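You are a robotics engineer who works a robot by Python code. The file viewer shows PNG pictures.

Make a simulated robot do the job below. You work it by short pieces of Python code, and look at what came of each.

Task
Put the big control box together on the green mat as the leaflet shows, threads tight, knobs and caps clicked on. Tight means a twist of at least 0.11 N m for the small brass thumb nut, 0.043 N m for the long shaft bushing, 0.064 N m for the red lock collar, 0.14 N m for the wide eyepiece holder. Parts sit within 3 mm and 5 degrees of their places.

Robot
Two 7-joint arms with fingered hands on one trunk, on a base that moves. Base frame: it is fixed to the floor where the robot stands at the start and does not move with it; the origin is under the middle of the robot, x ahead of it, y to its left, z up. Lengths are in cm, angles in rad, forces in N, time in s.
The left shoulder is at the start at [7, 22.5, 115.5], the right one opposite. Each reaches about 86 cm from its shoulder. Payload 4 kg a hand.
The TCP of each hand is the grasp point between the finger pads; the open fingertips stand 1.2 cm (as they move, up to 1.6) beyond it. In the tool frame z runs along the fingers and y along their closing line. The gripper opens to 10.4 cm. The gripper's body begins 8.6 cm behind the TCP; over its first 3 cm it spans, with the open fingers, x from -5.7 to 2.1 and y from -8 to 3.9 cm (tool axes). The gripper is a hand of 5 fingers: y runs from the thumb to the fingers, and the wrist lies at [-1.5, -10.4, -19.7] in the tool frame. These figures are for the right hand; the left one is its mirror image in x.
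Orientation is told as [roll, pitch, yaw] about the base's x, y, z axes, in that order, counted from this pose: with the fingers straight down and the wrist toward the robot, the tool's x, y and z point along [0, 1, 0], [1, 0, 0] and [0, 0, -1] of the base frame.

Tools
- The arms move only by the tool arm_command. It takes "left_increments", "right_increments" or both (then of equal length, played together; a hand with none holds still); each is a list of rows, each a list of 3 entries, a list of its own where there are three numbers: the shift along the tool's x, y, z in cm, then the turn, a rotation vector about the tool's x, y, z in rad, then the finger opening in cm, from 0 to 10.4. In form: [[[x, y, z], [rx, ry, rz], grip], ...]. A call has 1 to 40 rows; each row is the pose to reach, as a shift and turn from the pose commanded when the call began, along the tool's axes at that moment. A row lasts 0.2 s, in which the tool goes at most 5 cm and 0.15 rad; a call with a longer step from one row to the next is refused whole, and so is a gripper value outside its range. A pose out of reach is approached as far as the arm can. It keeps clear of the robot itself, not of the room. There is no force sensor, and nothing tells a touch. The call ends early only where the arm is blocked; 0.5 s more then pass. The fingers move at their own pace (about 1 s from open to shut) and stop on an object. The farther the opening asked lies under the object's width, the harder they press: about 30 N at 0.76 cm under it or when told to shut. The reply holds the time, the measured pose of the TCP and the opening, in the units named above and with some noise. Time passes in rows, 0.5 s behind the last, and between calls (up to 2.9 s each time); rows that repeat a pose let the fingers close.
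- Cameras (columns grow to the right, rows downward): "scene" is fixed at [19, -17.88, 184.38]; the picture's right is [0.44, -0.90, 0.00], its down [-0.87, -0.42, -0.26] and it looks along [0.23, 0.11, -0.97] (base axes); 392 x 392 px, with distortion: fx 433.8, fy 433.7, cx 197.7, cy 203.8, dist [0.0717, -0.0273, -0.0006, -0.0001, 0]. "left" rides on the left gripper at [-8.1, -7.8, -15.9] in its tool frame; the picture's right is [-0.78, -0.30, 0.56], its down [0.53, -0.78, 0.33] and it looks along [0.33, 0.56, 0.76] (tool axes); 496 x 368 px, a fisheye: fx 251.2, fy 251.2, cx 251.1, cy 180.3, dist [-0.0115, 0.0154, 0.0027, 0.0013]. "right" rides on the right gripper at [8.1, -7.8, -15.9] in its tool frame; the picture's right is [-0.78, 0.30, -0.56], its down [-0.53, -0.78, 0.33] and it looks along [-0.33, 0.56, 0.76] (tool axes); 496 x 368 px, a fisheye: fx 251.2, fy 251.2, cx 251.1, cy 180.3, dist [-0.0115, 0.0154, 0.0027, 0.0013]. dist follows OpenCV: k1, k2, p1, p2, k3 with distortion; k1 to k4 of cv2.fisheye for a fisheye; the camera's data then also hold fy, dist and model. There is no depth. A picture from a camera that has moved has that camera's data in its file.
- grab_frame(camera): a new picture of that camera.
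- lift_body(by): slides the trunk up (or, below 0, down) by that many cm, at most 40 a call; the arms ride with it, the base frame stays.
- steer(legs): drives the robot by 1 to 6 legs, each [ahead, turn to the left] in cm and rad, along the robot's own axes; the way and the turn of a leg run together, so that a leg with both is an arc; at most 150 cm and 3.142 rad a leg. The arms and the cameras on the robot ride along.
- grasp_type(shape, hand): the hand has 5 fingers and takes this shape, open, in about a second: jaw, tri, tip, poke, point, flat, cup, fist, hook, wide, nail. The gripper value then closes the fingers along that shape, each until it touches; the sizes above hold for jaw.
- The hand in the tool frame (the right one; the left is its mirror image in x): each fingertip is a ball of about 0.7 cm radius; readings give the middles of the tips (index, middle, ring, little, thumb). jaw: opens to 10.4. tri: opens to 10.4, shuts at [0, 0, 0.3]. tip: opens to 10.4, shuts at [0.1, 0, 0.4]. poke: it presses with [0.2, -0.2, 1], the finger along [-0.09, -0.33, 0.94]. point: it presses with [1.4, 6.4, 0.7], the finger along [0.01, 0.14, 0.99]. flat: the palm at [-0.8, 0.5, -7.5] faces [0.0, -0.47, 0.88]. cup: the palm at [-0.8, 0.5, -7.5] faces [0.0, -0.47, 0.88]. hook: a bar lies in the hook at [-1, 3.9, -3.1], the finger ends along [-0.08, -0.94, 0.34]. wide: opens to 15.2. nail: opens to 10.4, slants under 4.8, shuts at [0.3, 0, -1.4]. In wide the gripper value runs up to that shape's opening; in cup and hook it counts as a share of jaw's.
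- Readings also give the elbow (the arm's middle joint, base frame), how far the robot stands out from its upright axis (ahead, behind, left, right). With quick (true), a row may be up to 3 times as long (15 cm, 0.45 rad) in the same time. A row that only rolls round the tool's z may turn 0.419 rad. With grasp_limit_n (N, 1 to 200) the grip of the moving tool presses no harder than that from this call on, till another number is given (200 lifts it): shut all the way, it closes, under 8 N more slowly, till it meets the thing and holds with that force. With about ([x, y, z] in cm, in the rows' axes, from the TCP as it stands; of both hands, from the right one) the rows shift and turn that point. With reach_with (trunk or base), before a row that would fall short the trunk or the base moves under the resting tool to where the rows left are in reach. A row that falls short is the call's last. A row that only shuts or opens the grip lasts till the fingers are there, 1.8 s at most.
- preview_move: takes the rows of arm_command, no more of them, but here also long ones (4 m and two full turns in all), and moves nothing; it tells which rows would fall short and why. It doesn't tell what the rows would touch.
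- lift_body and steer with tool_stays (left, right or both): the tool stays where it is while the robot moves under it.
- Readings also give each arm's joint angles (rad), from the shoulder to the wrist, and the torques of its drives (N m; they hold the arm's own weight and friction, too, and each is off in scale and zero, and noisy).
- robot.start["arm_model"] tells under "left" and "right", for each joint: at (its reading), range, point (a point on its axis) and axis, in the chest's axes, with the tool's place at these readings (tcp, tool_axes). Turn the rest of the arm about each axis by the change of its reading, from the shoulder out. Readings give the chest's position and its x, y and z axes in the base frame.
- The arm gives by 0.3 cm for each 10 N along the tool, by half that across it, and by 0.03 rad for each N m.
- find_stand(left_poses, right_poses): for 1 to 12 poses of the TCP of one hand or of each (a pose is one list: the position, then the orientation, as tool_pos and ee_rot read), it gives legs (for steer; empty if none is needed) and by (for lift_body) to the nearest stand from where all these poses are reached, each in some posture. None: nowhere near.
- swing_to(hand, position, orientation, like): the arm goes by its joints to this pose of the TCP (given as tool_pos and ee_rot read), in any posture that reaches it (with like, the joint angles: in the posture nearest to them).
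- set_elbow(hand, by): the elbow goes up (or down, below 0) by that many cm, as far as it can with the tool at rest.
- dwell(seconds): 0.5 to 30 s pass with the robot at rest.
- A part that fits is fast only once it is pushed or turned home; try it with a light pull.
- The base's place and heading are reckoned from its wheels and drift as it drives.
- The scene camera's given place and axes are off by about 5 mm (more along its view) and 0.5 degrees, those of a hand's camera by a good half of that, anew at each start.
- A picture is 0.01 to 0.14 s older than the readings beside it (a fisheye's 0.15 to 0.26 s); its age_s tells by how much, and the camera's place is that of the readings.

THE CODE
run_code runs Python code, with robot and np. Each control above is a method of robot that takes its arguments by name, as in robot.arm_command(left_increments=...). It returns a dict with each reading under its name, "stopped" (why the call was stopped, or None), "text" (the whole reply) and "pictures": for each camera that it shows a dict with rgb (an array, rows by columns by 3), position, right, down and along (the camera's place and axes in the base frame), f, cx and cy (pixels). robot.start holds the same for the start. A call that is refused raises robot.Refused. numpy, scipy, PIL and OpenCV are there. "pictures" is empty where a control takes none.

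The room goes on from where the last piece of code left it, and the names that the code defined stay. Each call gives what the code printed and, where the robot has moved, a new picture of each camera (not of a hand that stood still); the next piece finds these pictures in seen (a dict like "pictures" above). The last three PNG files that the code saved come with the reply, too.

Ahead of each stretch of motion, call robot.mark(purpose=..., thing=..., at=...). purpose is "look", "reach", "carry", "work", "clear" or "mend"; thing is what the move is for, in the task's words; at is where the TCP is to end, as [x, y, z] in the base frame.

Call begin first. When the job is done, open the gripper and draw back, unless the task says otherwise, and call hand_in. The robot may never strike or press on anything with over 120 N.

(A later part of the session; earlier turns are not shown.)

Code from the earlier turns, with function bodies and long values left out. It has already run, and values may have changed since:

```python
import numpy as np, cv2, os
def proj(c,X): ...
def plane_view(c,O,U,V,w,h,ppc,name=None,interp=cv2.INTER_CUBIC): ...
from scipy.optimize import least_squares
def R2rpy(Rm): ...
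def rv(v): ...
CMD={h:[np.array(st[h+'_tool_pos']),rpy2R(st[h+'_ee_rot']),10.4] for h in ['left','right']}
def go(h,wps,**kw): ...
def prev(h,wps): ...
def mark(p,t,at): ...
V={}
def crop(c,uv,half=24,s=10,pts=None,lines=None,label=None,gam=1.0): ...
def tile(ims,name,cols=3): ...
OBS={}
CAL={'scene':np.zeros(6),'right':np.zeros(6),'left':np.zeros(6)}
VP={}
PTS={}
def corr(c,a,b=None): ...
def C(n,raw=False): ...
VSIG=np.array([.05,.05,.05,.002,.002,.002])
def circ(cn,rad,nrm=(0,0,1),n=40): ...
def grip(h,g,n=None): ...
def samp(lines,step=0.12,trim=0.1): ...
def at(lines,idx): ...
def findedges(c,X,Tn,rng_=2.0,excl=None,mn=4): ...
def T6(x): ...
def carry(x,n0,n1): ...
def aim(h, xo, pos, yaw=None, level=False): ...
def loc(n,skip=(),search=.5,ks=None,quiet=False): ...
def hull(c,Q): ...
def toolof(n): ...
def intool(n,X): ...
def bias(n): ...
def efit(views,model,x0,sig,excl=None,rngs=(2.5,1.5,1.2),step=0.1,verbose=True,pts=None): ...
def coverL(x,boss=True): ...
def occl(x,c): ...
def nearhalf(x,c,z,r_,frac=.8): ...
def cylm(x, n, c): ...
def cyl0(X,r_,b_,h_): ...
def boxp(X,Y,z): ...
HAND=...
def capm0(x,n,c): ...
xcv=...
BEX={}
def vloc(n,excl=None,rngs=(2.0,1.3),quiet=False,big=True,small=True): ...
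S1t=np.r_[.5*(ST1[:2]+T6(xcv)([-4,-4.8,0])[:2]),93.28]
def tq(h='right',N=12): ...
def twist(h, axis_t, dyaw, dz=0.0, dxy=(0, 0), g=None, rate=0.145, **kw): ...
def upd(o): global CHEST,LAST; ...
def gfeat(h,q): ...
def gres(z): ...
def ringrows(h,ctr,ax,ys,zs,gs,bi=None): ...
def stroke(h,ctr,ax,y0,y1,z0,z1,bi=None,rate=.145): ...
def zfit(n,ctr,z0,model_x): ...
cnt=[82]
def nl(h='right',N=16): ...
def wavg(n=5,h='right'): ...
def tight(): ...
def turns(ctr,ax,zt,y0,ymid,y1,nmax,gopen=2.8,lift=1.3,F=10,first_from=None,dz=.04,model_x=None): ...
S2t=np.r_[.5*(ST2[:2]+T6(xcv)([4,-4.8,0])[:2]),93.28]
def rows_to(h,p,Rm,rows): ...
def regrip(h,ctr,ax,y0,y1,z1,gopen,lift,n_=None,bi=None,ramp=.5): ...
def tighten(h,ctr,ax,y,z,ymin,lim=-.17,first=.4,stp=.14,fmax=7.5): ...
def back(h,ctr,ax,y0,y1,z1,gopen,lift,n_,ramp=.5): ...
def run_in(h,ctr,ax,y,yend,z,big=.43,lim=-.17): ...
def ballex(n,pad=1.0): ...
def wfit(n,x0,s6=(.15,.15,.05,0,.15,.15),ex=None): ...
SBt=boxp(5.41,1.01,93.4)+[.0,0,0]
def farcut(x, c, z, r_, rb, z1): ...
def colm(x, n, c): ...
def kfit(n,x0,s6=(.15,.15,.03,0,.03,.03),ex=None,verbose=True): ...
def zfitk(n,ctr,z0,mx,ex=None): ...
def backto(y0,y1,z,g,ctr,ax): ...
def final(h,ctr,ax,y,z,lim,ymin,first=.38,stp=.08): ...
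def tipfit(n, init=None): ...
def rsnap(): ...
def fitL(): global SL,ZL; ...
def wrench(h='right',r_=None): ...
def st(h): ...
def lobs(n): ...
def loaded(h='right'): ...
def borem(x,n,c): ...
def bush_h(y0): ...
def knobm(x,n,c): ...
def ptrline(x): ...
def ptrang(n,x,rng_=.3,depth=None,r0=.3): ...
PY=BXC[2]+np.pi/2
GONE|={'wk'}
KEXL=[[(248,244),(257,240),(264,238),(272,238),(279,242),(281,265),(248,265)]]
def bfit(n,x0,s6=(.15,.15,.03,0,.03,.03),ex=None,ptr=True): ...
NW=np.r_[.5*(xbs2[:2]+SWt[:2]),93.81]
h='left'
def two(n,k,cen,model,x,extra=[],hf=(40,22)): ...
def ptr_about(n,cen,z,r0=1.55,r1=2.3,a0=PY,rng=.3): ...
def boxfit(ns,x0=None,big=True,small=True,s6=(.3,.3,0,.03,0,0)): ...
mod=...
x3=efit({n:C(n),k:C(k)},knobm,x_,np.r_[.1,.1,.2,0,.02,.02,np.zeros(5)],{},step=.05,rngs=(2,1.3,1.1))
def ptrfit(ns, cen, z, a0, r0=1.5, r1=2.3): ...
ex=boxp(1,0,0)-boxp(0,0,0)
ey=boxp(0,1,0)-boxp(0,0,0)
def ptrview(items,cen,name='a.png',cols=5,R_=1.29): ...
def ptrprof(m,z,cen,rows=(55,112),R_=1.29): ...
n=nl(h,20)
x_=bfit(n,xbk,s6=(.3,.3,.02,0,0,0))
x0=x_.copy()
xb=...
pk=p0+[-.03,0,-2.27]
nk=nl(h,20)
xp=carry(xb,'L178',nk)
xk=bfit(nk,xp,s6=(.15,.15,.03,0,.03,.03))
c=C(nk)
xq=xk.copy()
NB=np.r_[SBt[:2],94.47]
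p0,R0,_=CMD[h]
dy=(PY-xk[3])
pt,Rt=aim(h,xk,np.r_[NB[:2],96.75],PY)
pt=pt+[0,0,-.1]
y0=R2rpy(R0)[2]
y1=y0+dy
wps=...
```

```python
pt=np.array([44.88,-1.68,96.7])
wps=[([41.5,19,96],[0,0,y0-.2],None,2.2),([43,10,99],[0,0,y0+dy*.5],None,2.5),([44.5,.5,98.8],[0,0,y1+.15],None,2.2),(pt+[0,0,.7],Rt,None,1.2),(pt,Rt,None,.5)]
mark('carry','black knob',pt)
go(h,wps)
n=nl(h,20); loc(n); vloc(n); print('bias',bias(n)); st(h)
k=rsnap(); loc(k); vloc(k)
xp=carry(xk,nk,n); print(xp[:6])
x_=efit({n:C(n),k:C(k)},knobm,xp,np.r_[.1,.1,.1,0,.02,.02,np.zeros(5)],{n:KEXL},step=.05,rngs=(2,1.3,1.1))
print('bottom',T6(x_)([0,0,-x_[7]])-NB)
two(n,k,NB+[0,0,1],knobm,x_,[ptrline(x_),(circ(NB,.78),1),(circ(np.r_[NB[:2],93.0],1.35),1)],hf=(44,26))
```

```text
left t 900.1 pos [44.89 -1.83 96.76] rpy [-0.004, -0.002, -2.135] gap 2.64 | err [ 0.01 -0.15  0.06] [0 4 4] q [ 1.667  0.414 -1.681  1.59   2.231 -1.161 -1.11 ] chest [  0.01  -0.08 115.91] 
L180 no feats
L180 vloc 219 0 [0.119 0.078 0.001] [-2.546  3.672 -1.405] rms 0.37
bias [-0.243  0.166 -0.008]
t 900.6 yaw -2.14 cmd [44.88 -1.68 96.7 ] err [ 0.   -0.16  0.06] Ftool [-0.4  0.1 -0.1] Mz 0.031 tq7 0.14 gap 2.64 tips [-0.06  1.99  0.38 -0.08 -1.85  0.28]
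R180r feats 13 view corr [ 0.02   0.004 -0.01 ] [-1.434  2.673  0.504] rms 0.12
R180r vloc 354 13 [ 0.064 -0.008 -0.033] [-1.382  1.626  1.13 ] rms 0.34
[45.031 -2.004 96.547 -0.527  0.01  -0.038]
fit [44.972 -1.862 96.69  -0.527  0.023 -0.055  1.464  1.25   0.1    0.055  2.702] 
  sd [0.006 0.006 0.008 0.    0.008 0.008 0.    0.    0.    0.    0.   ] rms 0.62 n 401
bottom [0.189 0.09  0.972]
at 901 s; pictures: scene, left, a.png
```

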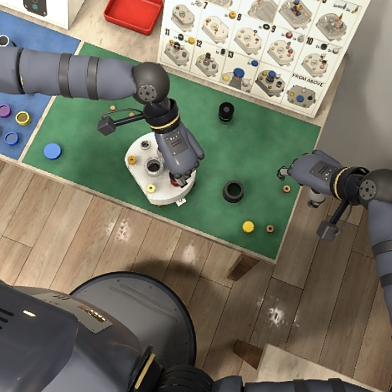

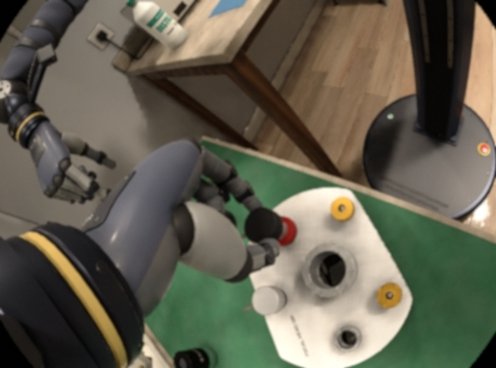

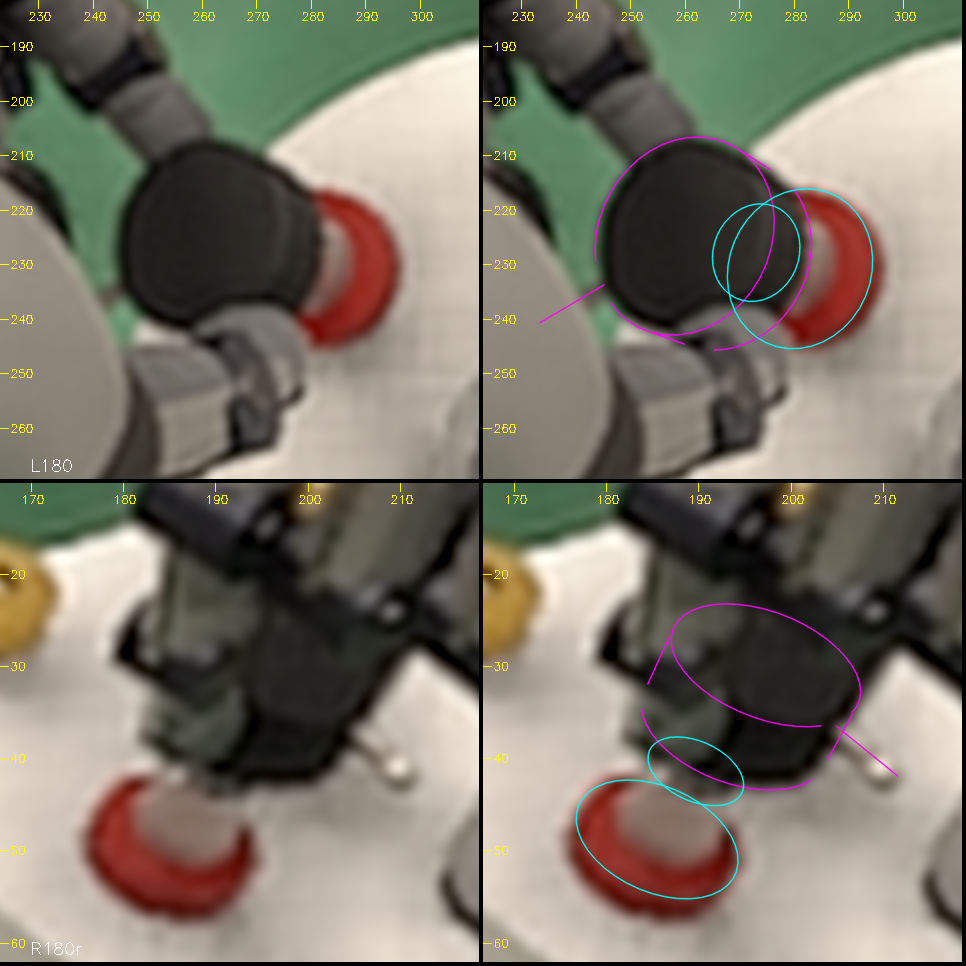

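```python
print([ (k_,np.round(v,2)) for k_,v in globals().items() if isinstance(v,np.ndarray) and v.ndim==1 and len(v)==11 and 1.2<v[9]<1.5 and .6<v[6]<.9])
for m in ['L164','L169','L170','L177','L179','L178']:
    if m[1:] not in('178','179'): loc(m); 
    vloc(m,quiet=True)
vs={m:C(m) for m in ['L164','L169','L177','R169r','L179']}
xcol=efit(vs,colm,np.r_[NB,0,0,0,.775,.25,1.47,1.35,2.15],np.r_[.1,.1,.1,0,0,0,.05,.05,.1,.05,.1],{},step=.05)
xn1=efit(vs,cylm,cyl0(np.r_[S1t[:2],93.49],.98,0,1.3),np.r_[.1,.1,.1,0,0,0,.05,0,.1],{},step=.05)
xn2=efit(vs,cylm,cyl0(np.r_[S2t[:2],93.49],.98,0,1.3),np.r_[.1,.1,.1,0,0,0,.05,0,.1],{},step=.05)
def vloc2(n,things,excl=None,rngs=(2.0,1.3),quiet=False,cover=True,big=True,small=True,w=1.):
    lite={k:V[n][k] for k in ['position','right','down','along','f','fy','cx','cy','dist','model']}; cal=CAL[V[n]['cam']]
    T=T6(xcv); L0=coverL(xcv); L=[T(l_) for l_ in L0[:4]+([L0[8]] if big else [])+([L0[10]] if small else [])]
    X,Tn=at(L,samp(L,.12)); b=VP.get(n,np.zeros(6)).copy()
    kk=[k for k in OBS if n in OBS[k] and k in PTS and len(OBS[k])>2 and k not in GONE]
    for rg in rngs:
        VP[n]=b; c=C(n); ex0=(HAND if V[n]['cam']=='right' else [[(502-u,v) for u,v in HAND[0]]])+(excl or [])
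        ex_=ex0+[hull(c,np.vstack([circ(np.r_[q_[:2],z0],r_+.15),circ(np.r_[q_[:2],z1],r_+.15)])) for q_,r_,z0,z1 in BEX.values()]
        e,nn,ok,gm=findedges(c,X,Tn,rg,ex_)
        for poly in occl(xcv,c):
            ins=np.array([cv2.pointPolygonTest(np.array(poly,np.float32),(float(a_),float(b_)),False)>=0 for a_,b_ in proj(c,X)]); ok&=~(ins&(X[:,2]<xcv[2]+.2))
        L2=sum([m_(x,n,c) for m_,x in things],[]); X2,T2=at(L2,samp(L2,.06)); e2,n2,ok2,g2=findedges(c,X2,T2,rg,ex0); ok2&=g2>12
        XX=np.vstack([X[ok],X2[ok2]]); ee=np.vstack([e[ok],e2[ok2]]); NN=np.vstack([nn[ok],n2[ok2]])
        def res(b_):
            cc=corr(lite,cal,b_); r_=((proj(cc,XX)-ee)*NN).sum(1)/.4; o=[np.sign(r_)*np.sqrt(np.log1p(r_*r_))*.35,b_/VSIG/2]
            for k in kk: o.append(np.clip((proj(cc,PTS[k])-OBS[k][n][:2])/.3,-2,2))
            return np.concatenate(o)
        b=least_squares(res,b,x_scale=VSIG).x
    VP[n]=b; vloc2.L=L+L2
    if not quiet: print(n,'vloc2',ok.sum(),ok2.sum(),len(kk),b[:3],b[3:]*1000,'rms',np.sqrt(np.mean((((proj(C(n,True),XX)-ee)*NN).sum(1))**2)).round(2))
def flange(x,n,c): return [nearhalf(x,c,-x[10],x[9],.8)]
TH=[(cylm,xn1),(cylm,xn2),(flange,xcol)]
FEXL=[[(225,180),(262,195),(284,215),(284,245),(280,268),(235,290),(200,270)]]
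vloc2(n,TH,FEXL); print('bias',bias(n))
xp=carry(xk,nk,n); print(xp[:6],'bottom',T6(xp)([0,0,-xp[7]])-xcol[:3])
x_=efit({n:C(n),k:C(k)},knobm,xp,np.r_[.1,.1,.1,0,.02,.02,np.zeros(5)],{n:KEXL,k:[[(175,10),(215,10),(215,31),(194,31),(194,43),(175,43)]]},step=.05,rngs=(2,1.3,1.1))
print('bottom',T6(x_)([0,0,-x_[7]])-xcol[:3])
c=C(n); tile([crop(c,proj(c,boxp(0,0,92)),100,4.5,lines=vloc2.L+colm(xcol,n,c)),crop(C(k),proj(C(k),NB),30,15,lines=colm(xcol,k,C(k))+knobm(x_,k,C(k))+[ptrline(x_)],gam=.7)],'a.png',2)
```

```text
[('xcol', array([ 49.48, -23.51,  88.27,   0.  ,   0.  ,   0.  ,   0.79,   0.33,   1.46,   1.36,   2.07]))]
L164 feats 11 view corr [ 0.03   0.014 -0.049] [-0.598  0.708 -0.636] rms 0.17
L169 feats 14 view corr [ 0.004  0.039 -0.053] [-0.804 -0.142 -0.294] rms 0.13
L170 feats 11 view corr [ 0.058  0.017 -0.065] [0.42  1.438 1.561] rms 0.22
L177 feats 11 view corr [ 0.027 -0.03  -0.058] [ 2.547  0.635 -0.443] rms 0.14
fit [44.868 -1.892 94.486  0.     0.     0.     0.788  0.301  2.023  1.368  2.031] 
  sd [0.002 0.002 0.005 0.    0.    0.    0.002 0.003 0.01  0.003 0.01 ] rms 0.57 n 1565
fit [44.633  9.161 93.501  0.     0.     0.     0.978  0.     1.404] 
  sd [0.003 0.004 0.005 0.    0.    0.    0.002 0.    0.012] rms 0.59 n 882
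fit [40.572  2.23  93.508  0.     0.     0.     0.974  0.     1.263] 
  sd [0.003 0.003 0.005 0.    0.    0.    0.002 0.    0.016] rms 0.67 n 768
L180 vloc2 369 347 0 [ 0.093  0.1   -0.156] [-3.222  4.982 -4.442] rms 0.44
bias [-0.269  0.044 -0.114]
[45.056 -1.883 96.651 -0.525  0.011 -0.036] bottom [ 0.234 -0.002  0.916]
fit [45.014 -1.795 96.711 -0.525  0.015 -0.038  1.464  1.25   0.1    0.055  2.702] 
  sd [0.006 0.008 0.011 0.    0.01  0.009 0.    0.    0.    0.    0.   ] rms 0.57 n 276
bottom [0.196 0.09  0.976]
at 901 s; pictures: a.png
```

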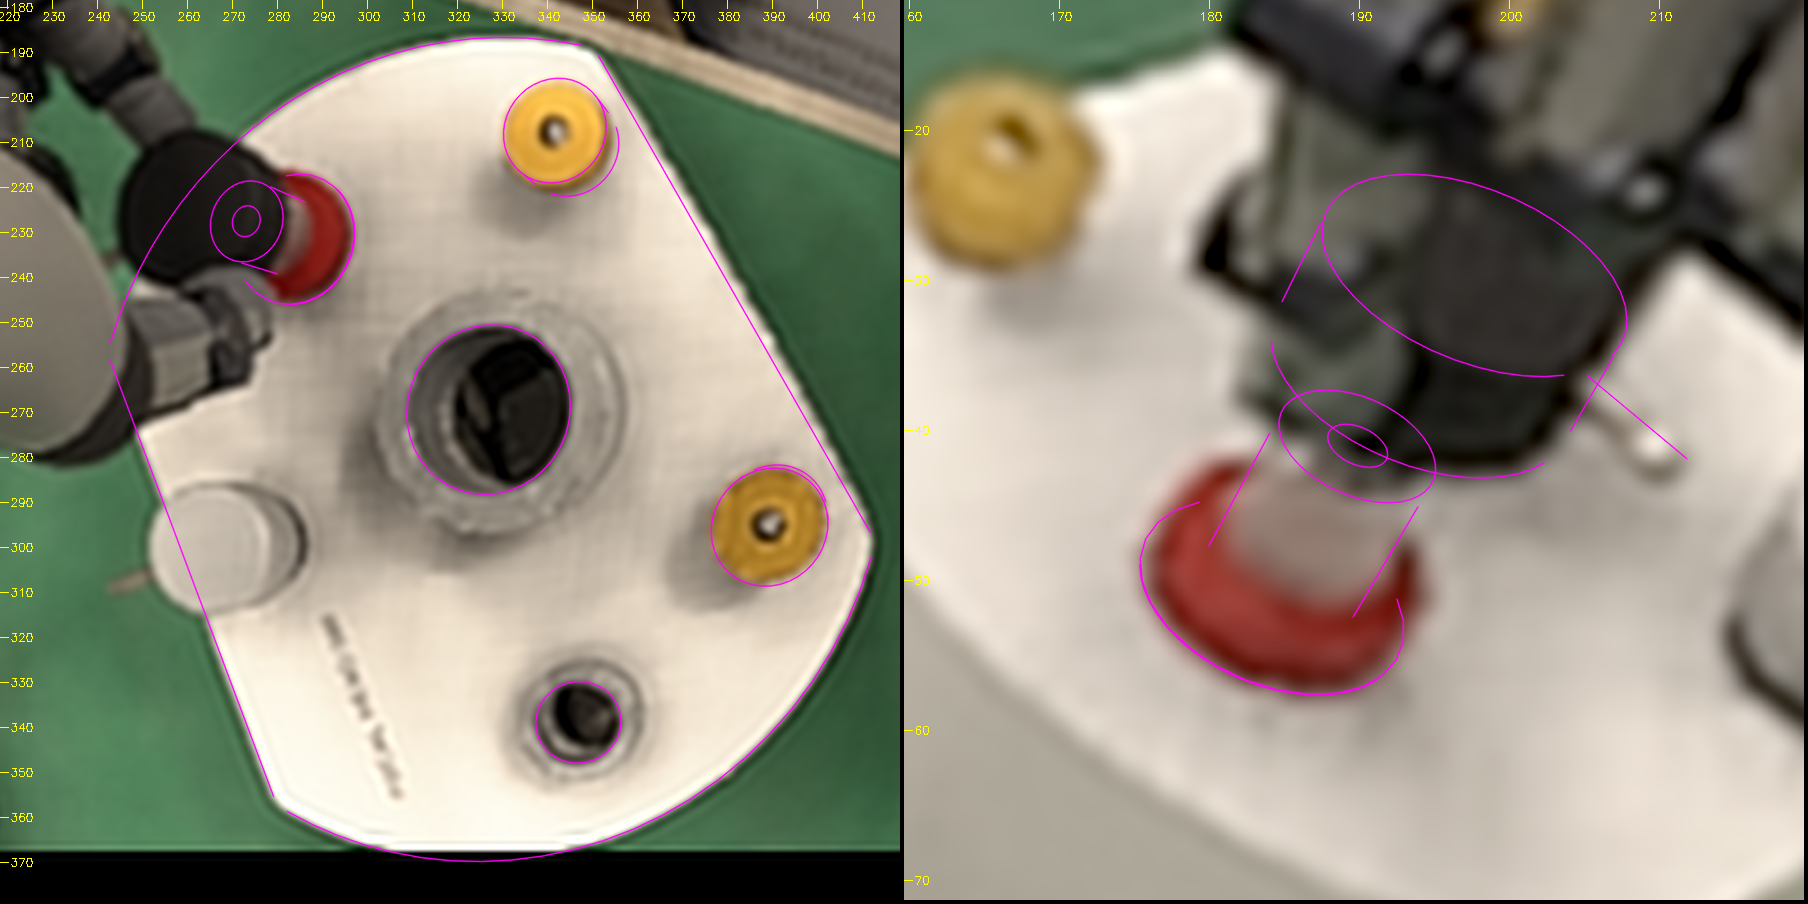

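```python
xw=efit({m:C(m) for m in['L177','L180','R177r','L179']},knobm,np.r_[NW[:2],94.09,PY,0,0,x3[6:]],np.r_[.1,.1,.1,0,0,0,.03,.05,0,0,0],{},step=.05)
ims=[]
for m,z,cen,R_ in (('L177',94.0,xw,1.29),('L180',94.0,xw,1.29),('L180',93.85,xw,1.29),('L179',None,None,0),('L180',x_[2]-.1,x_,1.46),('R180r',x_[2]-.2,x_,1.46)):
    if z is None: continue
    O_=np.r_[cen[:2],z]-2*ex+3.2*ey
    im=plane_view(C(m),O_,ex,-ey,4,5,80,None,cv2.INTER_LANCZOS4).copy(); im=((im/255.)**.75*255).astype(np.uint8)
    cv2.line(im,(160,0),(160,400),(255,0,255),1); cv2.circle(im,(160,256),int(R_*80),(0,255,255),1,cv2.LINE_AA); cv2.putText(im,m,(5,15),0,.5,(255,255,0),1)
    ims.append(im)
tile(ims,'a.png',5)
```

```text
fit [50.521  0.972 94.158 -0.528  0.     0.     1.315  1.465  0.1    0.001  2.424] 
  sd [0.003 0.003 0.005 0.    0.    0.    0.002 0.009 0.    0.    0.   ] rms 0.59 n 949
at 901 s; pictures: a.png
```

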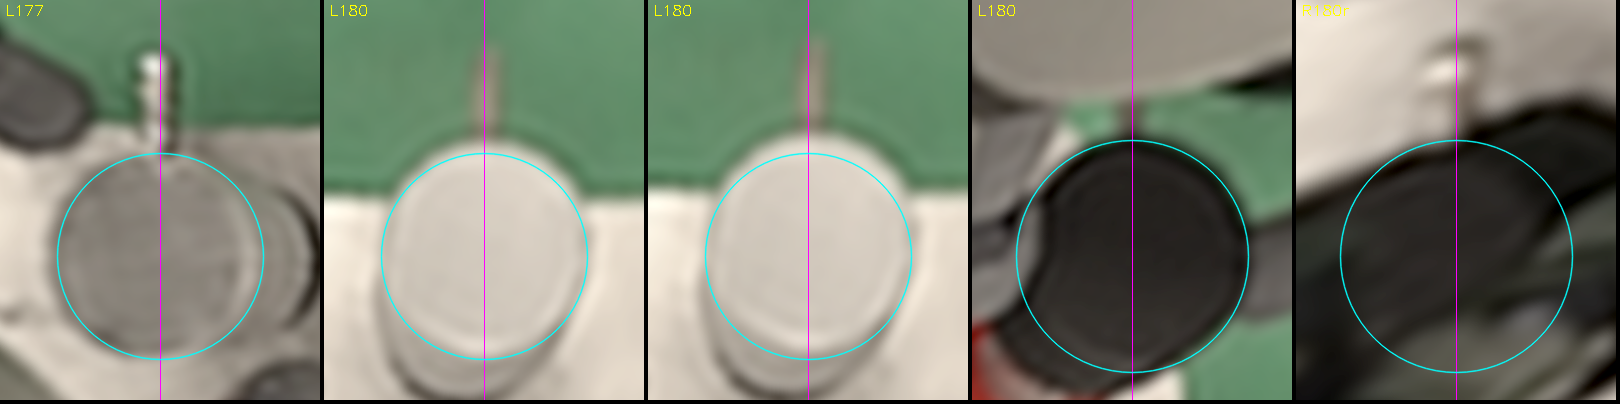

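```python
p0,R0,_=CMD[h]
xk2,nk2=x_.copy(),n
pt=p0+[-.17,-.06,-.72]
mark('carry','black knob',pt)
go(h,[(pt+[0,0,.35],R0,None),(pt,R0,None,.2)])
n=nl(h,20); VP[n]=VP[nk2].copy(); vloc2(n,TH,FEXL); print('bias',bias(n)); st(h)
k=rsnap(); loc(k); vloc(k)
REXK=[[(175,10),(215,10),(215,34),(192,34),(192,47),(175,47)]]
def kstate(n,k):
    xp=carry(xk,nk,n); print(xp[:6],'bottom',T6(xp)([0,0,-xp[7]])-xcol[:3])
    x_=efit({n:C(n),k:C(k)},knobm,xp,np.r_[.1,.1,.1,0,.02,.02,np.zeros(5)],{n:KEXL,k:REXK},step=.05,rngs=(2,1.3,1.1))
    print('bottom',T6(x_)([0,0,-x_[7]])-xcol[:3])
    two(n,k,NB+[0,0,.5],knobm,x_,[ptrline(x_),(circ(xcol[:3],.78),1),(circ(np.r_[xcol[:2],92.45],1.36),1)],hf=(40,22)); return x_
x_=kstate(n,k)
```

```text
left t 901.4 pos [44.79 -1.85 96.11] rpy [-0.004, -0.002, -2.135] gap 2.64 | err [ 0.08 -0.11  0.13] [0 4 4] q [ 1.655  0.414 -1.686  1.599  2.22  -1.148 -1.107] chest [ -0.    -0.08 115.91] 
L181 vloc2 296 351 0 [ 0.007  0.143 -0.09 ] [-3.14   3.681 -3.145] rms 0.45
bias [-0.234  0.051 -0.208]
t 901.9 yaw -2.14 cmd [44.71 -1.74 95.98] err [ 0.12 -0.11  0.11] Ftool [0.  0.8 0.7] Mz -0.037 tq7 0.09 gap 2.64 tips [-0.06  1.99  0.38 -0.08 -1.85  0.28]
R181r feats 13 view corr [ 0.023  0.006 -0.009] [-1.449  2.695  0.604] rms 0.12
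R181r vloc 344 13 [ 0.063 -0.006 -0.024] [-1.43   1.813  1.161] rms 0.41
[44.852 -1.951 96.025 -0.525  0.009 -0.038] bottom [ 0.03  -0.073  0.29 ]
fit [44.813 -1.879 96.068 -0.525  0.023 -0.04   1.464  1.25   0.1    0.055  2.702] 
  sd [0.006 0.008 0.012 0.    0.009 0.008 0.    0.    0.    0.    0.   ] rms 0.55 n 268
bottom [0.002 0.013 0.333]
at 902 s; pictures: scene, left, a.png
```

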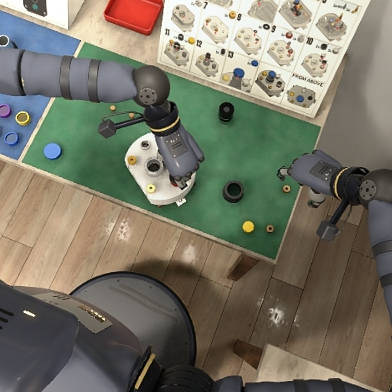

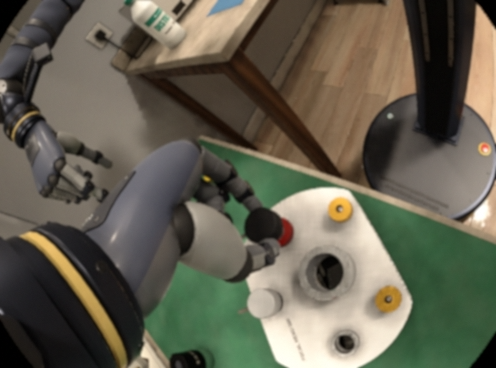

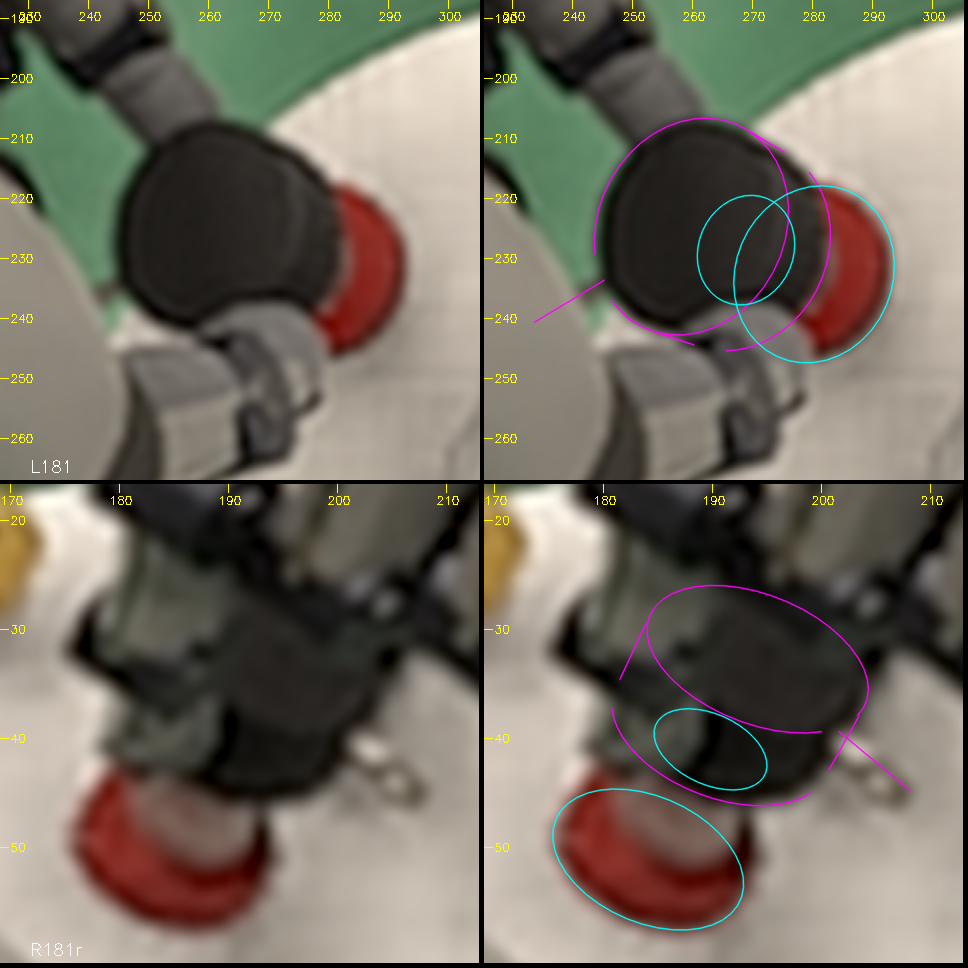

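```python
p0,R0,_=CMD[h]
pt=p0+[.02,.01,-.65]
mark('work','black knob',p0+[0,0,-1.3])
go(h,[(pt,R0,None,.13)]); st(h); wavg(2,h)
m=n; n=nl(h,20); VP[n]=VP[m].copy(); vloc2(n,TH,FEXL); print('bias',bias(n))
k=rsnap(); loc(k); vloc(k)
x_=kstate(n,k)
```

```text
left t 903.6 pos [44.64 -1.76 95.37] rpy [-0.002, -0.002, -2.135] gap 2.65 | err [-0.09 -0.03  0.04] [-1  3  4] q [ 1.642  0.415 -1.689  1.599  2.21  -1.141 -1.114] chest [ -0.    -0.09 115.91] 
t 903.6 yaw -2.14 cmd [44.73 -1.73 95.33] err [-0.09 -0.03  0.04] Ftool [-0.2 -0.2  0.4] Mz -0.012 tq7 0.11 gap 2.65 tips [-0.06  1.99  0.38 -0.08 -1.85  0.28]
W [ 0.133 -0.066 -0.015  0.011 -0.01  -0.004] sd [0.039 0.046 0.166 0.007 0.009 0.018]
L182 vloc2 314 327 0 [ 0.021  0.062 -0.133] [-2.559  4.984 -4.781] rms 0.47
bias [-0.249  0.021 -0.141]
R182r feats 13 view corr [ 0.019  0.009 -0.01 ] [-1.39   2.562  0.677] rms 0.11
R182r vloc 347 13 [ 0.051 -0.005 -0.016] [-1.42   1.897  1.154] rms 0.37
[44.886 -1.911 95.309 -0.526  0.008 -0.036] bottom [ 0.062 -0.032 -0.427]
fit [44.897 -1.892 95.333 -0.526  0.012 -0.027  1.464  1.25   0.1    0.055  2.702] 
  sd [0.006 0.008 0.011 0.    0.009 0.008 0.    0.    0.    0.    0.   ] rms 0.56 n 287
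bottom [ 0.066 -0.005 -0.402]
at 905 s; pictures: scene, left, a.png
```

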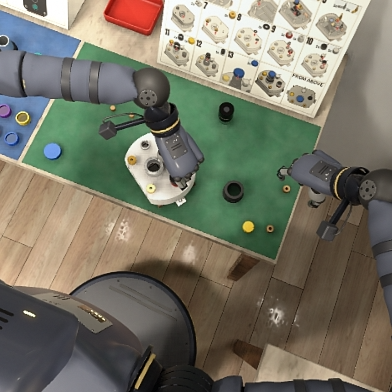

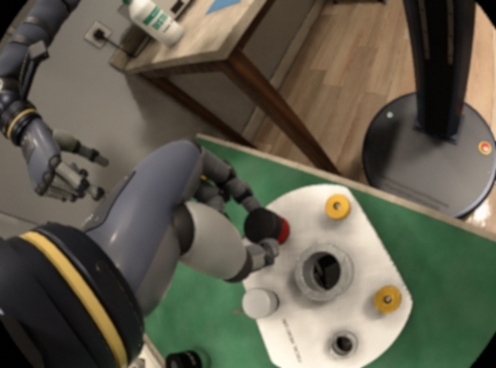

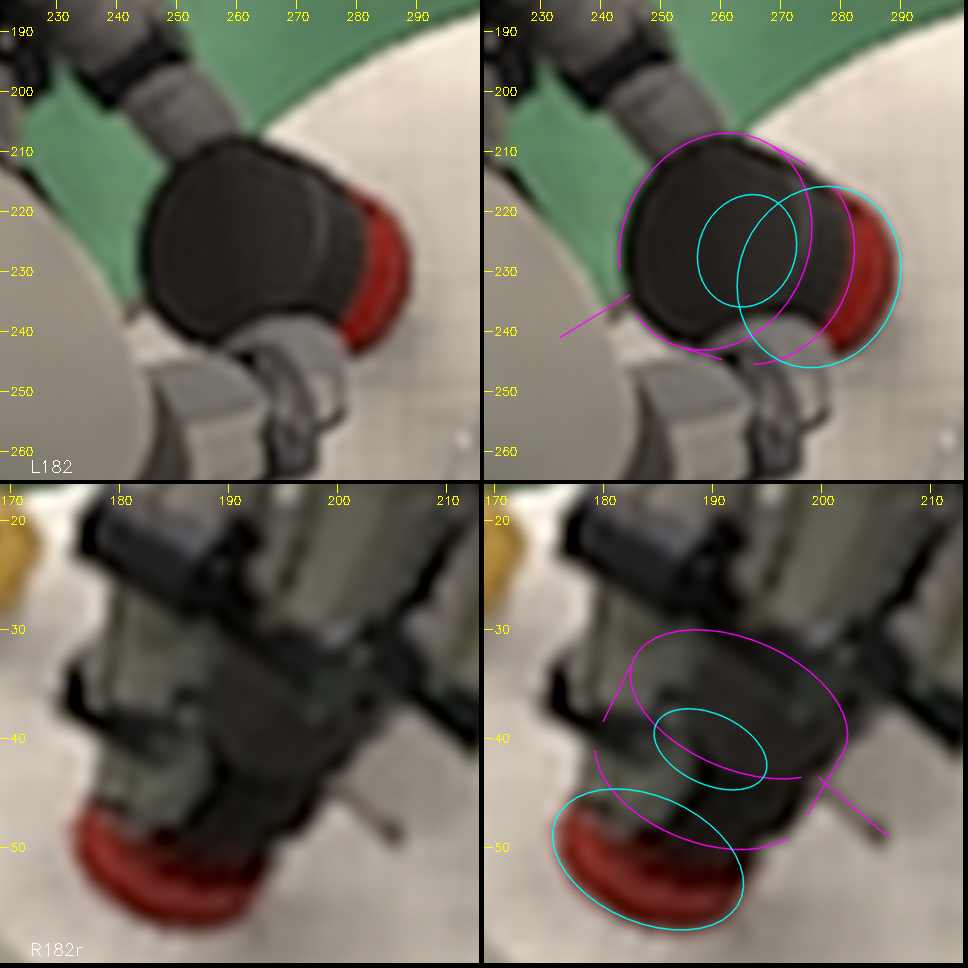

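```python
def pv(items,name='a.png',cols=6,gam=.6):
    ims=[]
    for m,z,cen,R_ in items:
        O_=np.r_[cen[:2],z]-2*ex+3.2*ey
        im=plane_view(C(m),O_,ex,-ey,4,5,80,None,cv2.INTER_LANCZOS4).copy(); im=((im/255.)**gam*255).astype(np.uint8)
        cv2.line(im,(160,0),(160,400),(255,0,255),1); cv2.circle(im,(160,256),int(R_*80),(0,255,255),1,cv2.LINE_AA); cv2.putText(im,m,(5,15),0,.5,(255,255,0),1)
        ims.append(im)
    tile(ims,name,cols)
xs_={m:carry(x_,'L182',m) for m in('L179','L180','L181','L182')}
pv([(m,xs_[m][2]-.15,xs_[m],1.46) for m in('L180','L181','L182')]+[(r_,xs_[m][2]-.25,xs_[m],1.46) for m,r_ in(('L180','R180r'),('L181','R181r'),('L182','R182r'))],cols=3)
```

```text
at 905 s; pictures: a.png
```

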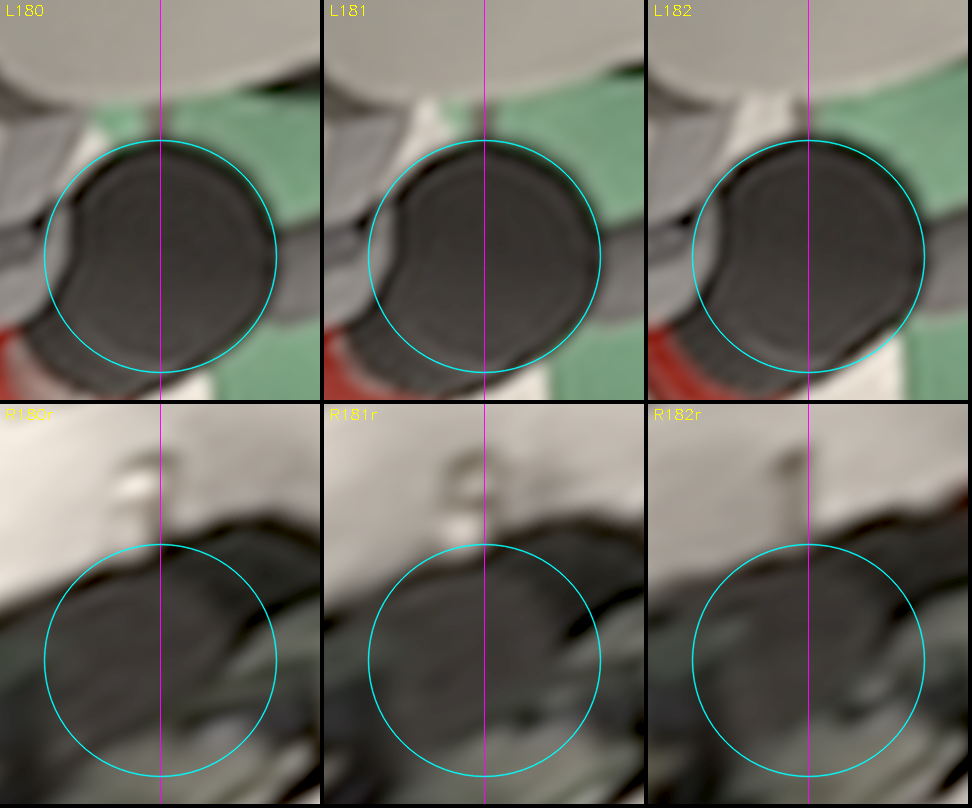

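```python
p0,R0,_=CMD[h]
R1=rv([0,0,-.015])@R0
go(h,[(np.r_[p0[0]-.02,p0[1],94.8],R1,None,.18),(np.r_[p0[0]-.02,p0[1],94.1],R1,None,.17)],grasp_limit_n=14); st(h)
m=n; n=nl(h,20); VP[n]=VP[m].copy(); st(h); vloc2(n,TH[:2],FEXL); print('bias',bias(n))
k=rsnap(); loc(k); vloc(k)
x_=kstate(n,k)
```

```text
left t 907.1 pos [44.63 -1.88 94.69] rpy [0.002, -0.004, -2.154] gap 2.57 | err [-0.08 -0.15  0.59] [-4  1  0] q [ 1.625  0.408 -1.702  1.592  2.204 -1.133 -1.141] chest [ -0.08  -0.01 116.17] 
t 907.1 yaw -2.15 cmd [44.71 -1.73 94.1 ] err [-0.08 -0.15  0.59] Ftool [ 0.2  1.  10.6] Mz -0.050 tq7 -0.02 gap 2.57 tips [ 0.    1.97  0.38  0.17 -1.94  0.29]
t 907.6 yaw -2.15 cmd [44.71 -1.73 94.1 ] err [-0.08 -0.16  0.58] Ftool [ 0.2  1.3 10.4] Mz 0.044 tq7 0.06 gap 2.57 tips [ 0.    1.97  0.38  0.17 -1.94  0.29]
L183 vloc2 247 264 0 [-0.027  0.182 -0.188] [-3.472  3.009 -3.158] rms 0.38
bias [-0.138  0.084 -0.687]
R183r feats 13 view corr [ 0.017  0.012 -0.022] [0.927 2.025 0.459] rms 0.14
R183r vloc 352 13 [ 0.037  0.013 -0.066] [1.035 1.214 0.91 ] rms 0.38
[44.753 -1.973 94.625 -0.542  0.008 -0.042] bottom [-0.064 -0.099 -1.11 ]
fit [44.833 -2.007 94.846 -0.542  0.034 -0.033  1.464  1.25   0.1    0.055  2.702] 
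  sd [0.006 0.009 0.01  0.    0.009 0.008 0.    0.    0.    0.    0.   ] rms 0.65 n 284
bottom [ 0.023 -0.101 -0.889]
at 908 s; pictures: scene, left, a.png
```

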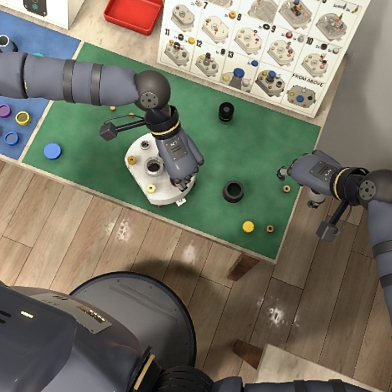

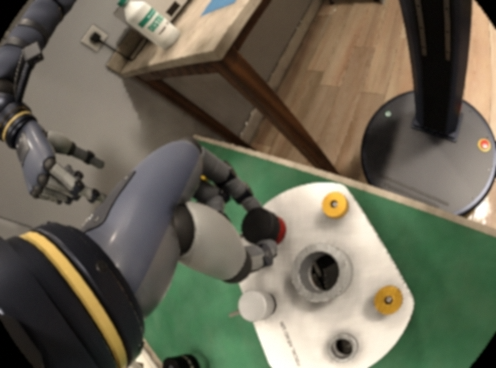

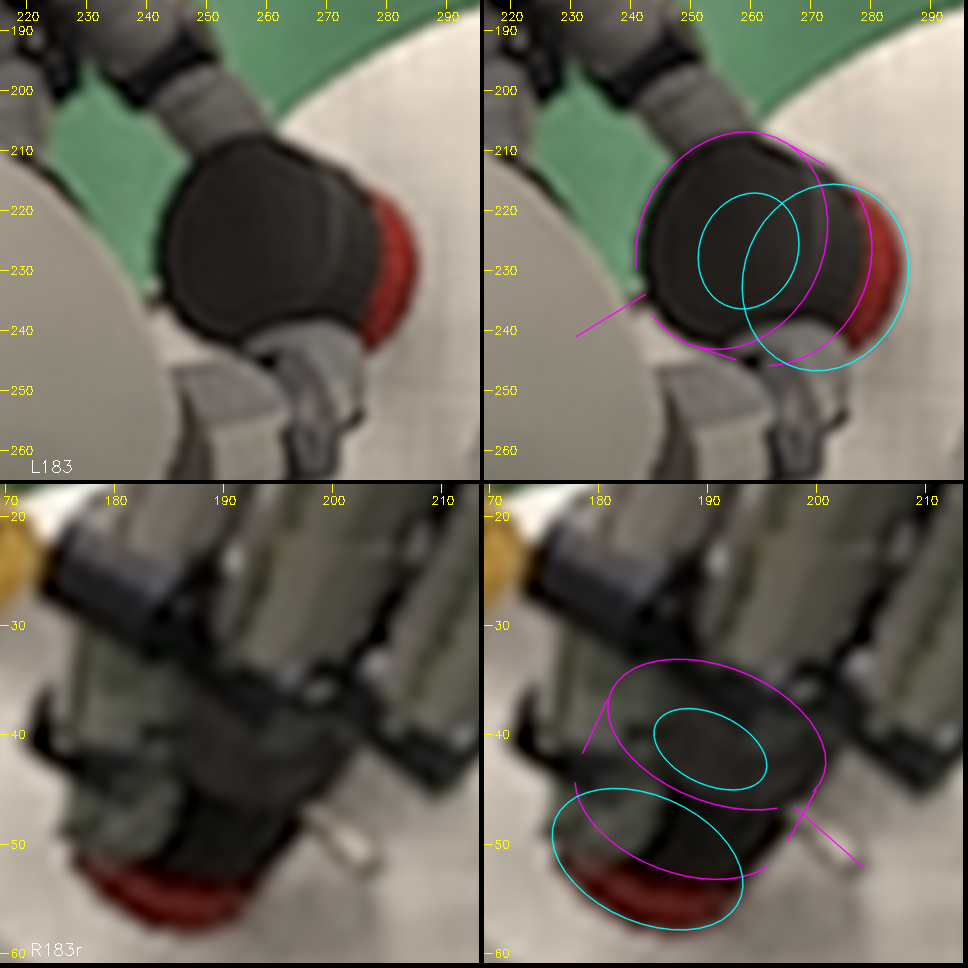

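```python
p0,R0,_=CMD[h]
go(h,[(np.r_[p0[0]+.02,p0[1]+.03,94.85],R0,None,.25)]); st(h); W=wavg(2,h)
dz=np.clip((2.8-W[2])/17,0,.2); print(dz)
if dz>.04:
    go(h,[(CMD[h][0]+[0,0,dz],R0,None)]); st(h); W=wavg(2,h)
cnt[0]+=1; k=rsnap(); loc(k); vloc(k)
ims=[]
for m in('R182r','R183r',k):
    c=C(m); ims.append(crop(c,proj(c,NB),20,12,label=m,gam=.6,lines=[(circ(np.r_[NB[:2],93.55],1.46),1)]))
tile(ims,'a.png',3)
```

```text
left t 908.7 pos [44.6  -1.87 94.95] rpy [-0.001, -0.001, -2.155] gap 2.56 | err [-0.13 -0.17  0.1 ] [ 0  1 -1] q [ 1.627  0.408 -1.696  1.592  2.204 -1.14  -1.136] chest [  0.08  -0.09 116.26] 
t 908.7 yaw -2.15 cmd [44.73 -1.7  94.85] err [-0.13 -0.17  0.1 ] Ftool [-0.2  0.1 -0.3] Mz 0.011 tq7 0.13 gap 2.56 tips [ 0.    1.97  0.38  0.17 -1.94  0.29]
W [ 0.06   0.272  1.     0.01  -0.01   0.039] sd [0.073 0.028 0.145 0.003 0.004 0.019]
0.1059040997291633
left t 910.2 pos [44.69 -1.92 94.89] rpy [-0.003, -0.001, -2.154] gap 2.51 | err [-0.04  -0.22  -0.066] [1 3 0] q [ 1.628  0.41  -1.695  1.592  2.206 -1.143 -1.138] chest [  0.09  -0.11 116.26] 
t 910.2 yaw -2.15 cmd [44.73 -1.7  94.96] err [-0.04 -0.22 -0.07] Ftool [ 0.8 -0.5 -1.8] Mz 0.059 tq7 0.15 gap 2.51 tips [ 0.    1.97  0.38  0.17 -1.94  0.29]
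W [ 0.847  0.606  2.415  0.021 -0.003  0.013] sd [0.027 0.157 0.377 0.012 0.006 0.009]
R184r feats 13 view corr [ 0.01   0.005 -0.014] [-0.719  1.78  -0.456] rms 0.13
R184r vloc 366 13 [ 0.025  0.002 -0.052] [-0.721  1.113 -0.023] rms 0.39
at 911 s; pictures: scene, a.png
```

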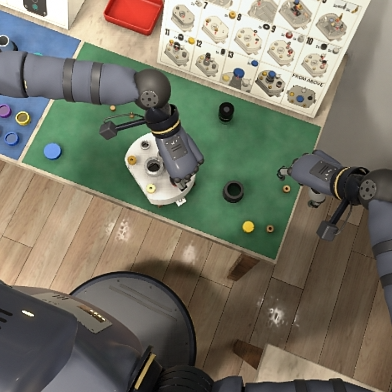

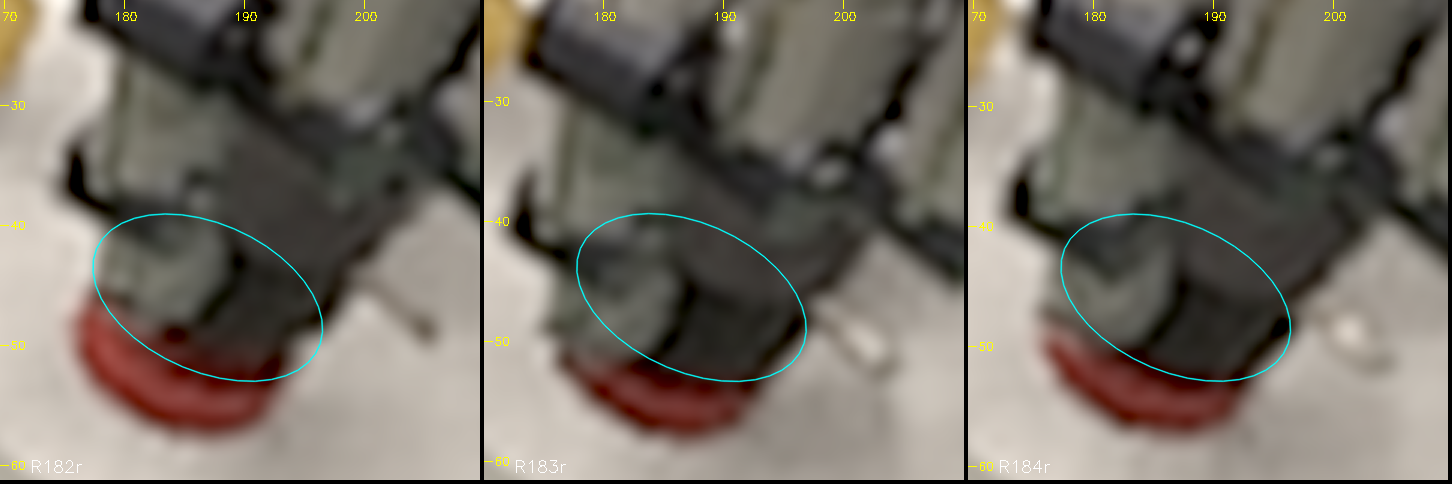

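```python
go(h,[(CMD[h][0]+[-.03,0,.07],R0,None)]); st(h); W=wavg(2,h)
cnt[0]+=1; k=rsnap(); loc(k); vloc(k)
ims=[]
for m in('R183r','R184r',k):
    c=C(m); ims.append(crop(c,proj(c,NB),20,12,label=m,gam=.6,lines=[(circ(np.r_[NB[:2],93.55],1.46),1)]))
tile(ims,'a.png',3)
```

```text
left t 911.9 pos [44.72 -1.96 94.94] rpy [-0.003, -0.001, -2.154] gap 2.36 | err [ 0.02  -0.26  -0.086] [1 3 0] q [ 1.628  0.408 -1.693  1.59   2.206 -1.143 -1.136] chest [  0.11  -0.09 116.26] 
t 911.9 yaw -2.15 cmd [44.7  -1.7  95.03] err [ 0.02 -0.26 -0.09] Ftool [ 0.2 -1.1 -4. ] Mz -0.022 tq7 0.12 gap 2.36 tips [ 0.    1.97  0.38 -0.07 -1.96  0.29]
W [ 0.363  0.31   3.538  0.007 -0.002 -0.01 ] sd [0.163 0.138 0.238 0.007 0.023 0.016]
R185r feats 13 view corr [ 0.01   0.005 -0.01 ] [-0.668  1.762 -0.682] rms 0.14
R185r vloc 368 13 [ 0.027  0.001 -0.055] [-0.546  0.948 -0.049] rms 0.37
at 913 s; pictures: scene, a.png
```

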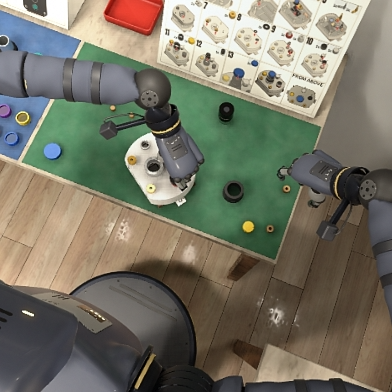

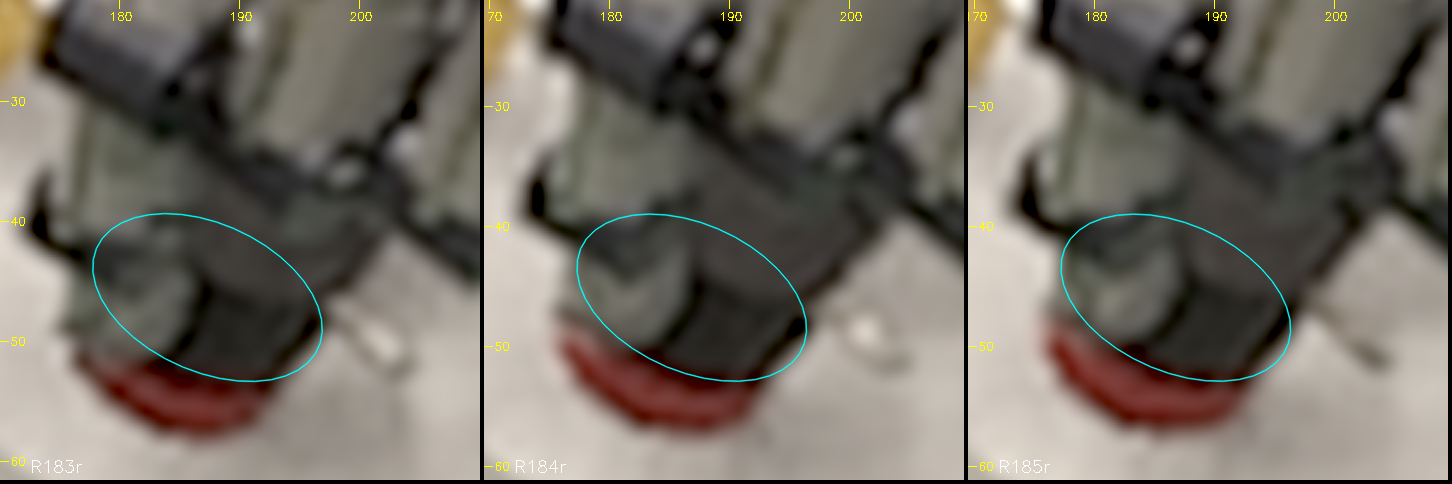

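```python
p0,R0,_=CMD[h]
mark('clear','black knob',p0+[0,0,2.8])
p1=np.r_[p0[:2],94.76]
go(h,[(p1,R0,0.,.15),(None,None,3.0),(None,None,3.6),(None,None,4.2),(p1+[0,0,3.0],R0,4.6,1.2)],grasp_limit_n=8)
m=n; n=nl(h,20); VP[n]=VP['L180'].copy(); vloc2(n,TH[:2],[[(225,180),(262,195),(300,215),(300,250),(280,275),(235,290),(200,270)]])
k=rsnap(); loc(k); vloc(k)
x0=np.r_[xcol[:2],94.82,PY,0,0,x_[6:]]
xbk2=efit({n:C(n),k:C(k)},knobm,x0,np.r_[.1,.1,.1,0,.02,.02,0,.1,0,0,0],{n:[[(255,250),(290,250),(290,275),(255,275)]]},step=.05,rngs=(2,1.3,1.1))
print(ptrang(n,xbk2,.2),ptrang(k,xbk2,.2,depth=.25))
pv([(n,xbk2[2]-.15,xbk2,1.46),(k,xbk2[2]-.25,xbk2,1.46),(n,94.05,xw,1.3)],'b.png')
two(n,k,NB,knobm,xbk2,[ptrline(xbk2)],hf=(34,20))
```

```text
left t 915.6 pos [44.59 -1.88 97.93] rpy [-0.001, -0.001, -2.154] gap 4.58 | err [-0.11 -0.18  0.17] [0 1 0] q [ 1.691  0.412 -1.681  1.595  2.253 -1.175 -1.115] chest [ -0.02  -0.04 115.71] 
L186 vloc2 344 296 0 [ 0.038  0.122 -0.13 ] [-3.326  2.673 -3.684] rms 0.42
R186r feats 13 view corr [ 0.01  -0.005 -0.015] [-0.83   1.836 -0.714] rms 0.14
R186r vloc 411 13 [ 0.04  -0.018 -0.042] [-0.876  1.007 -0.044] rms 0.35
fit [44.869 -1.924 94.849 -0.528  0.022 -0.002  1.464  1.532  0.1    0.055  2.702] 
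  sd [0.006 0.006 0.007 0.    0.006 0.008 0.    0.014 0.    0.    0.   ] rms 0.57 n 453
(np.float64(-0.507905751119105), np.float32(140.5564)) (np.float64(-0.41590575111910494), np.float32(66.363815))
at 916 s; pictures: scene, left, b.png, a.png
```

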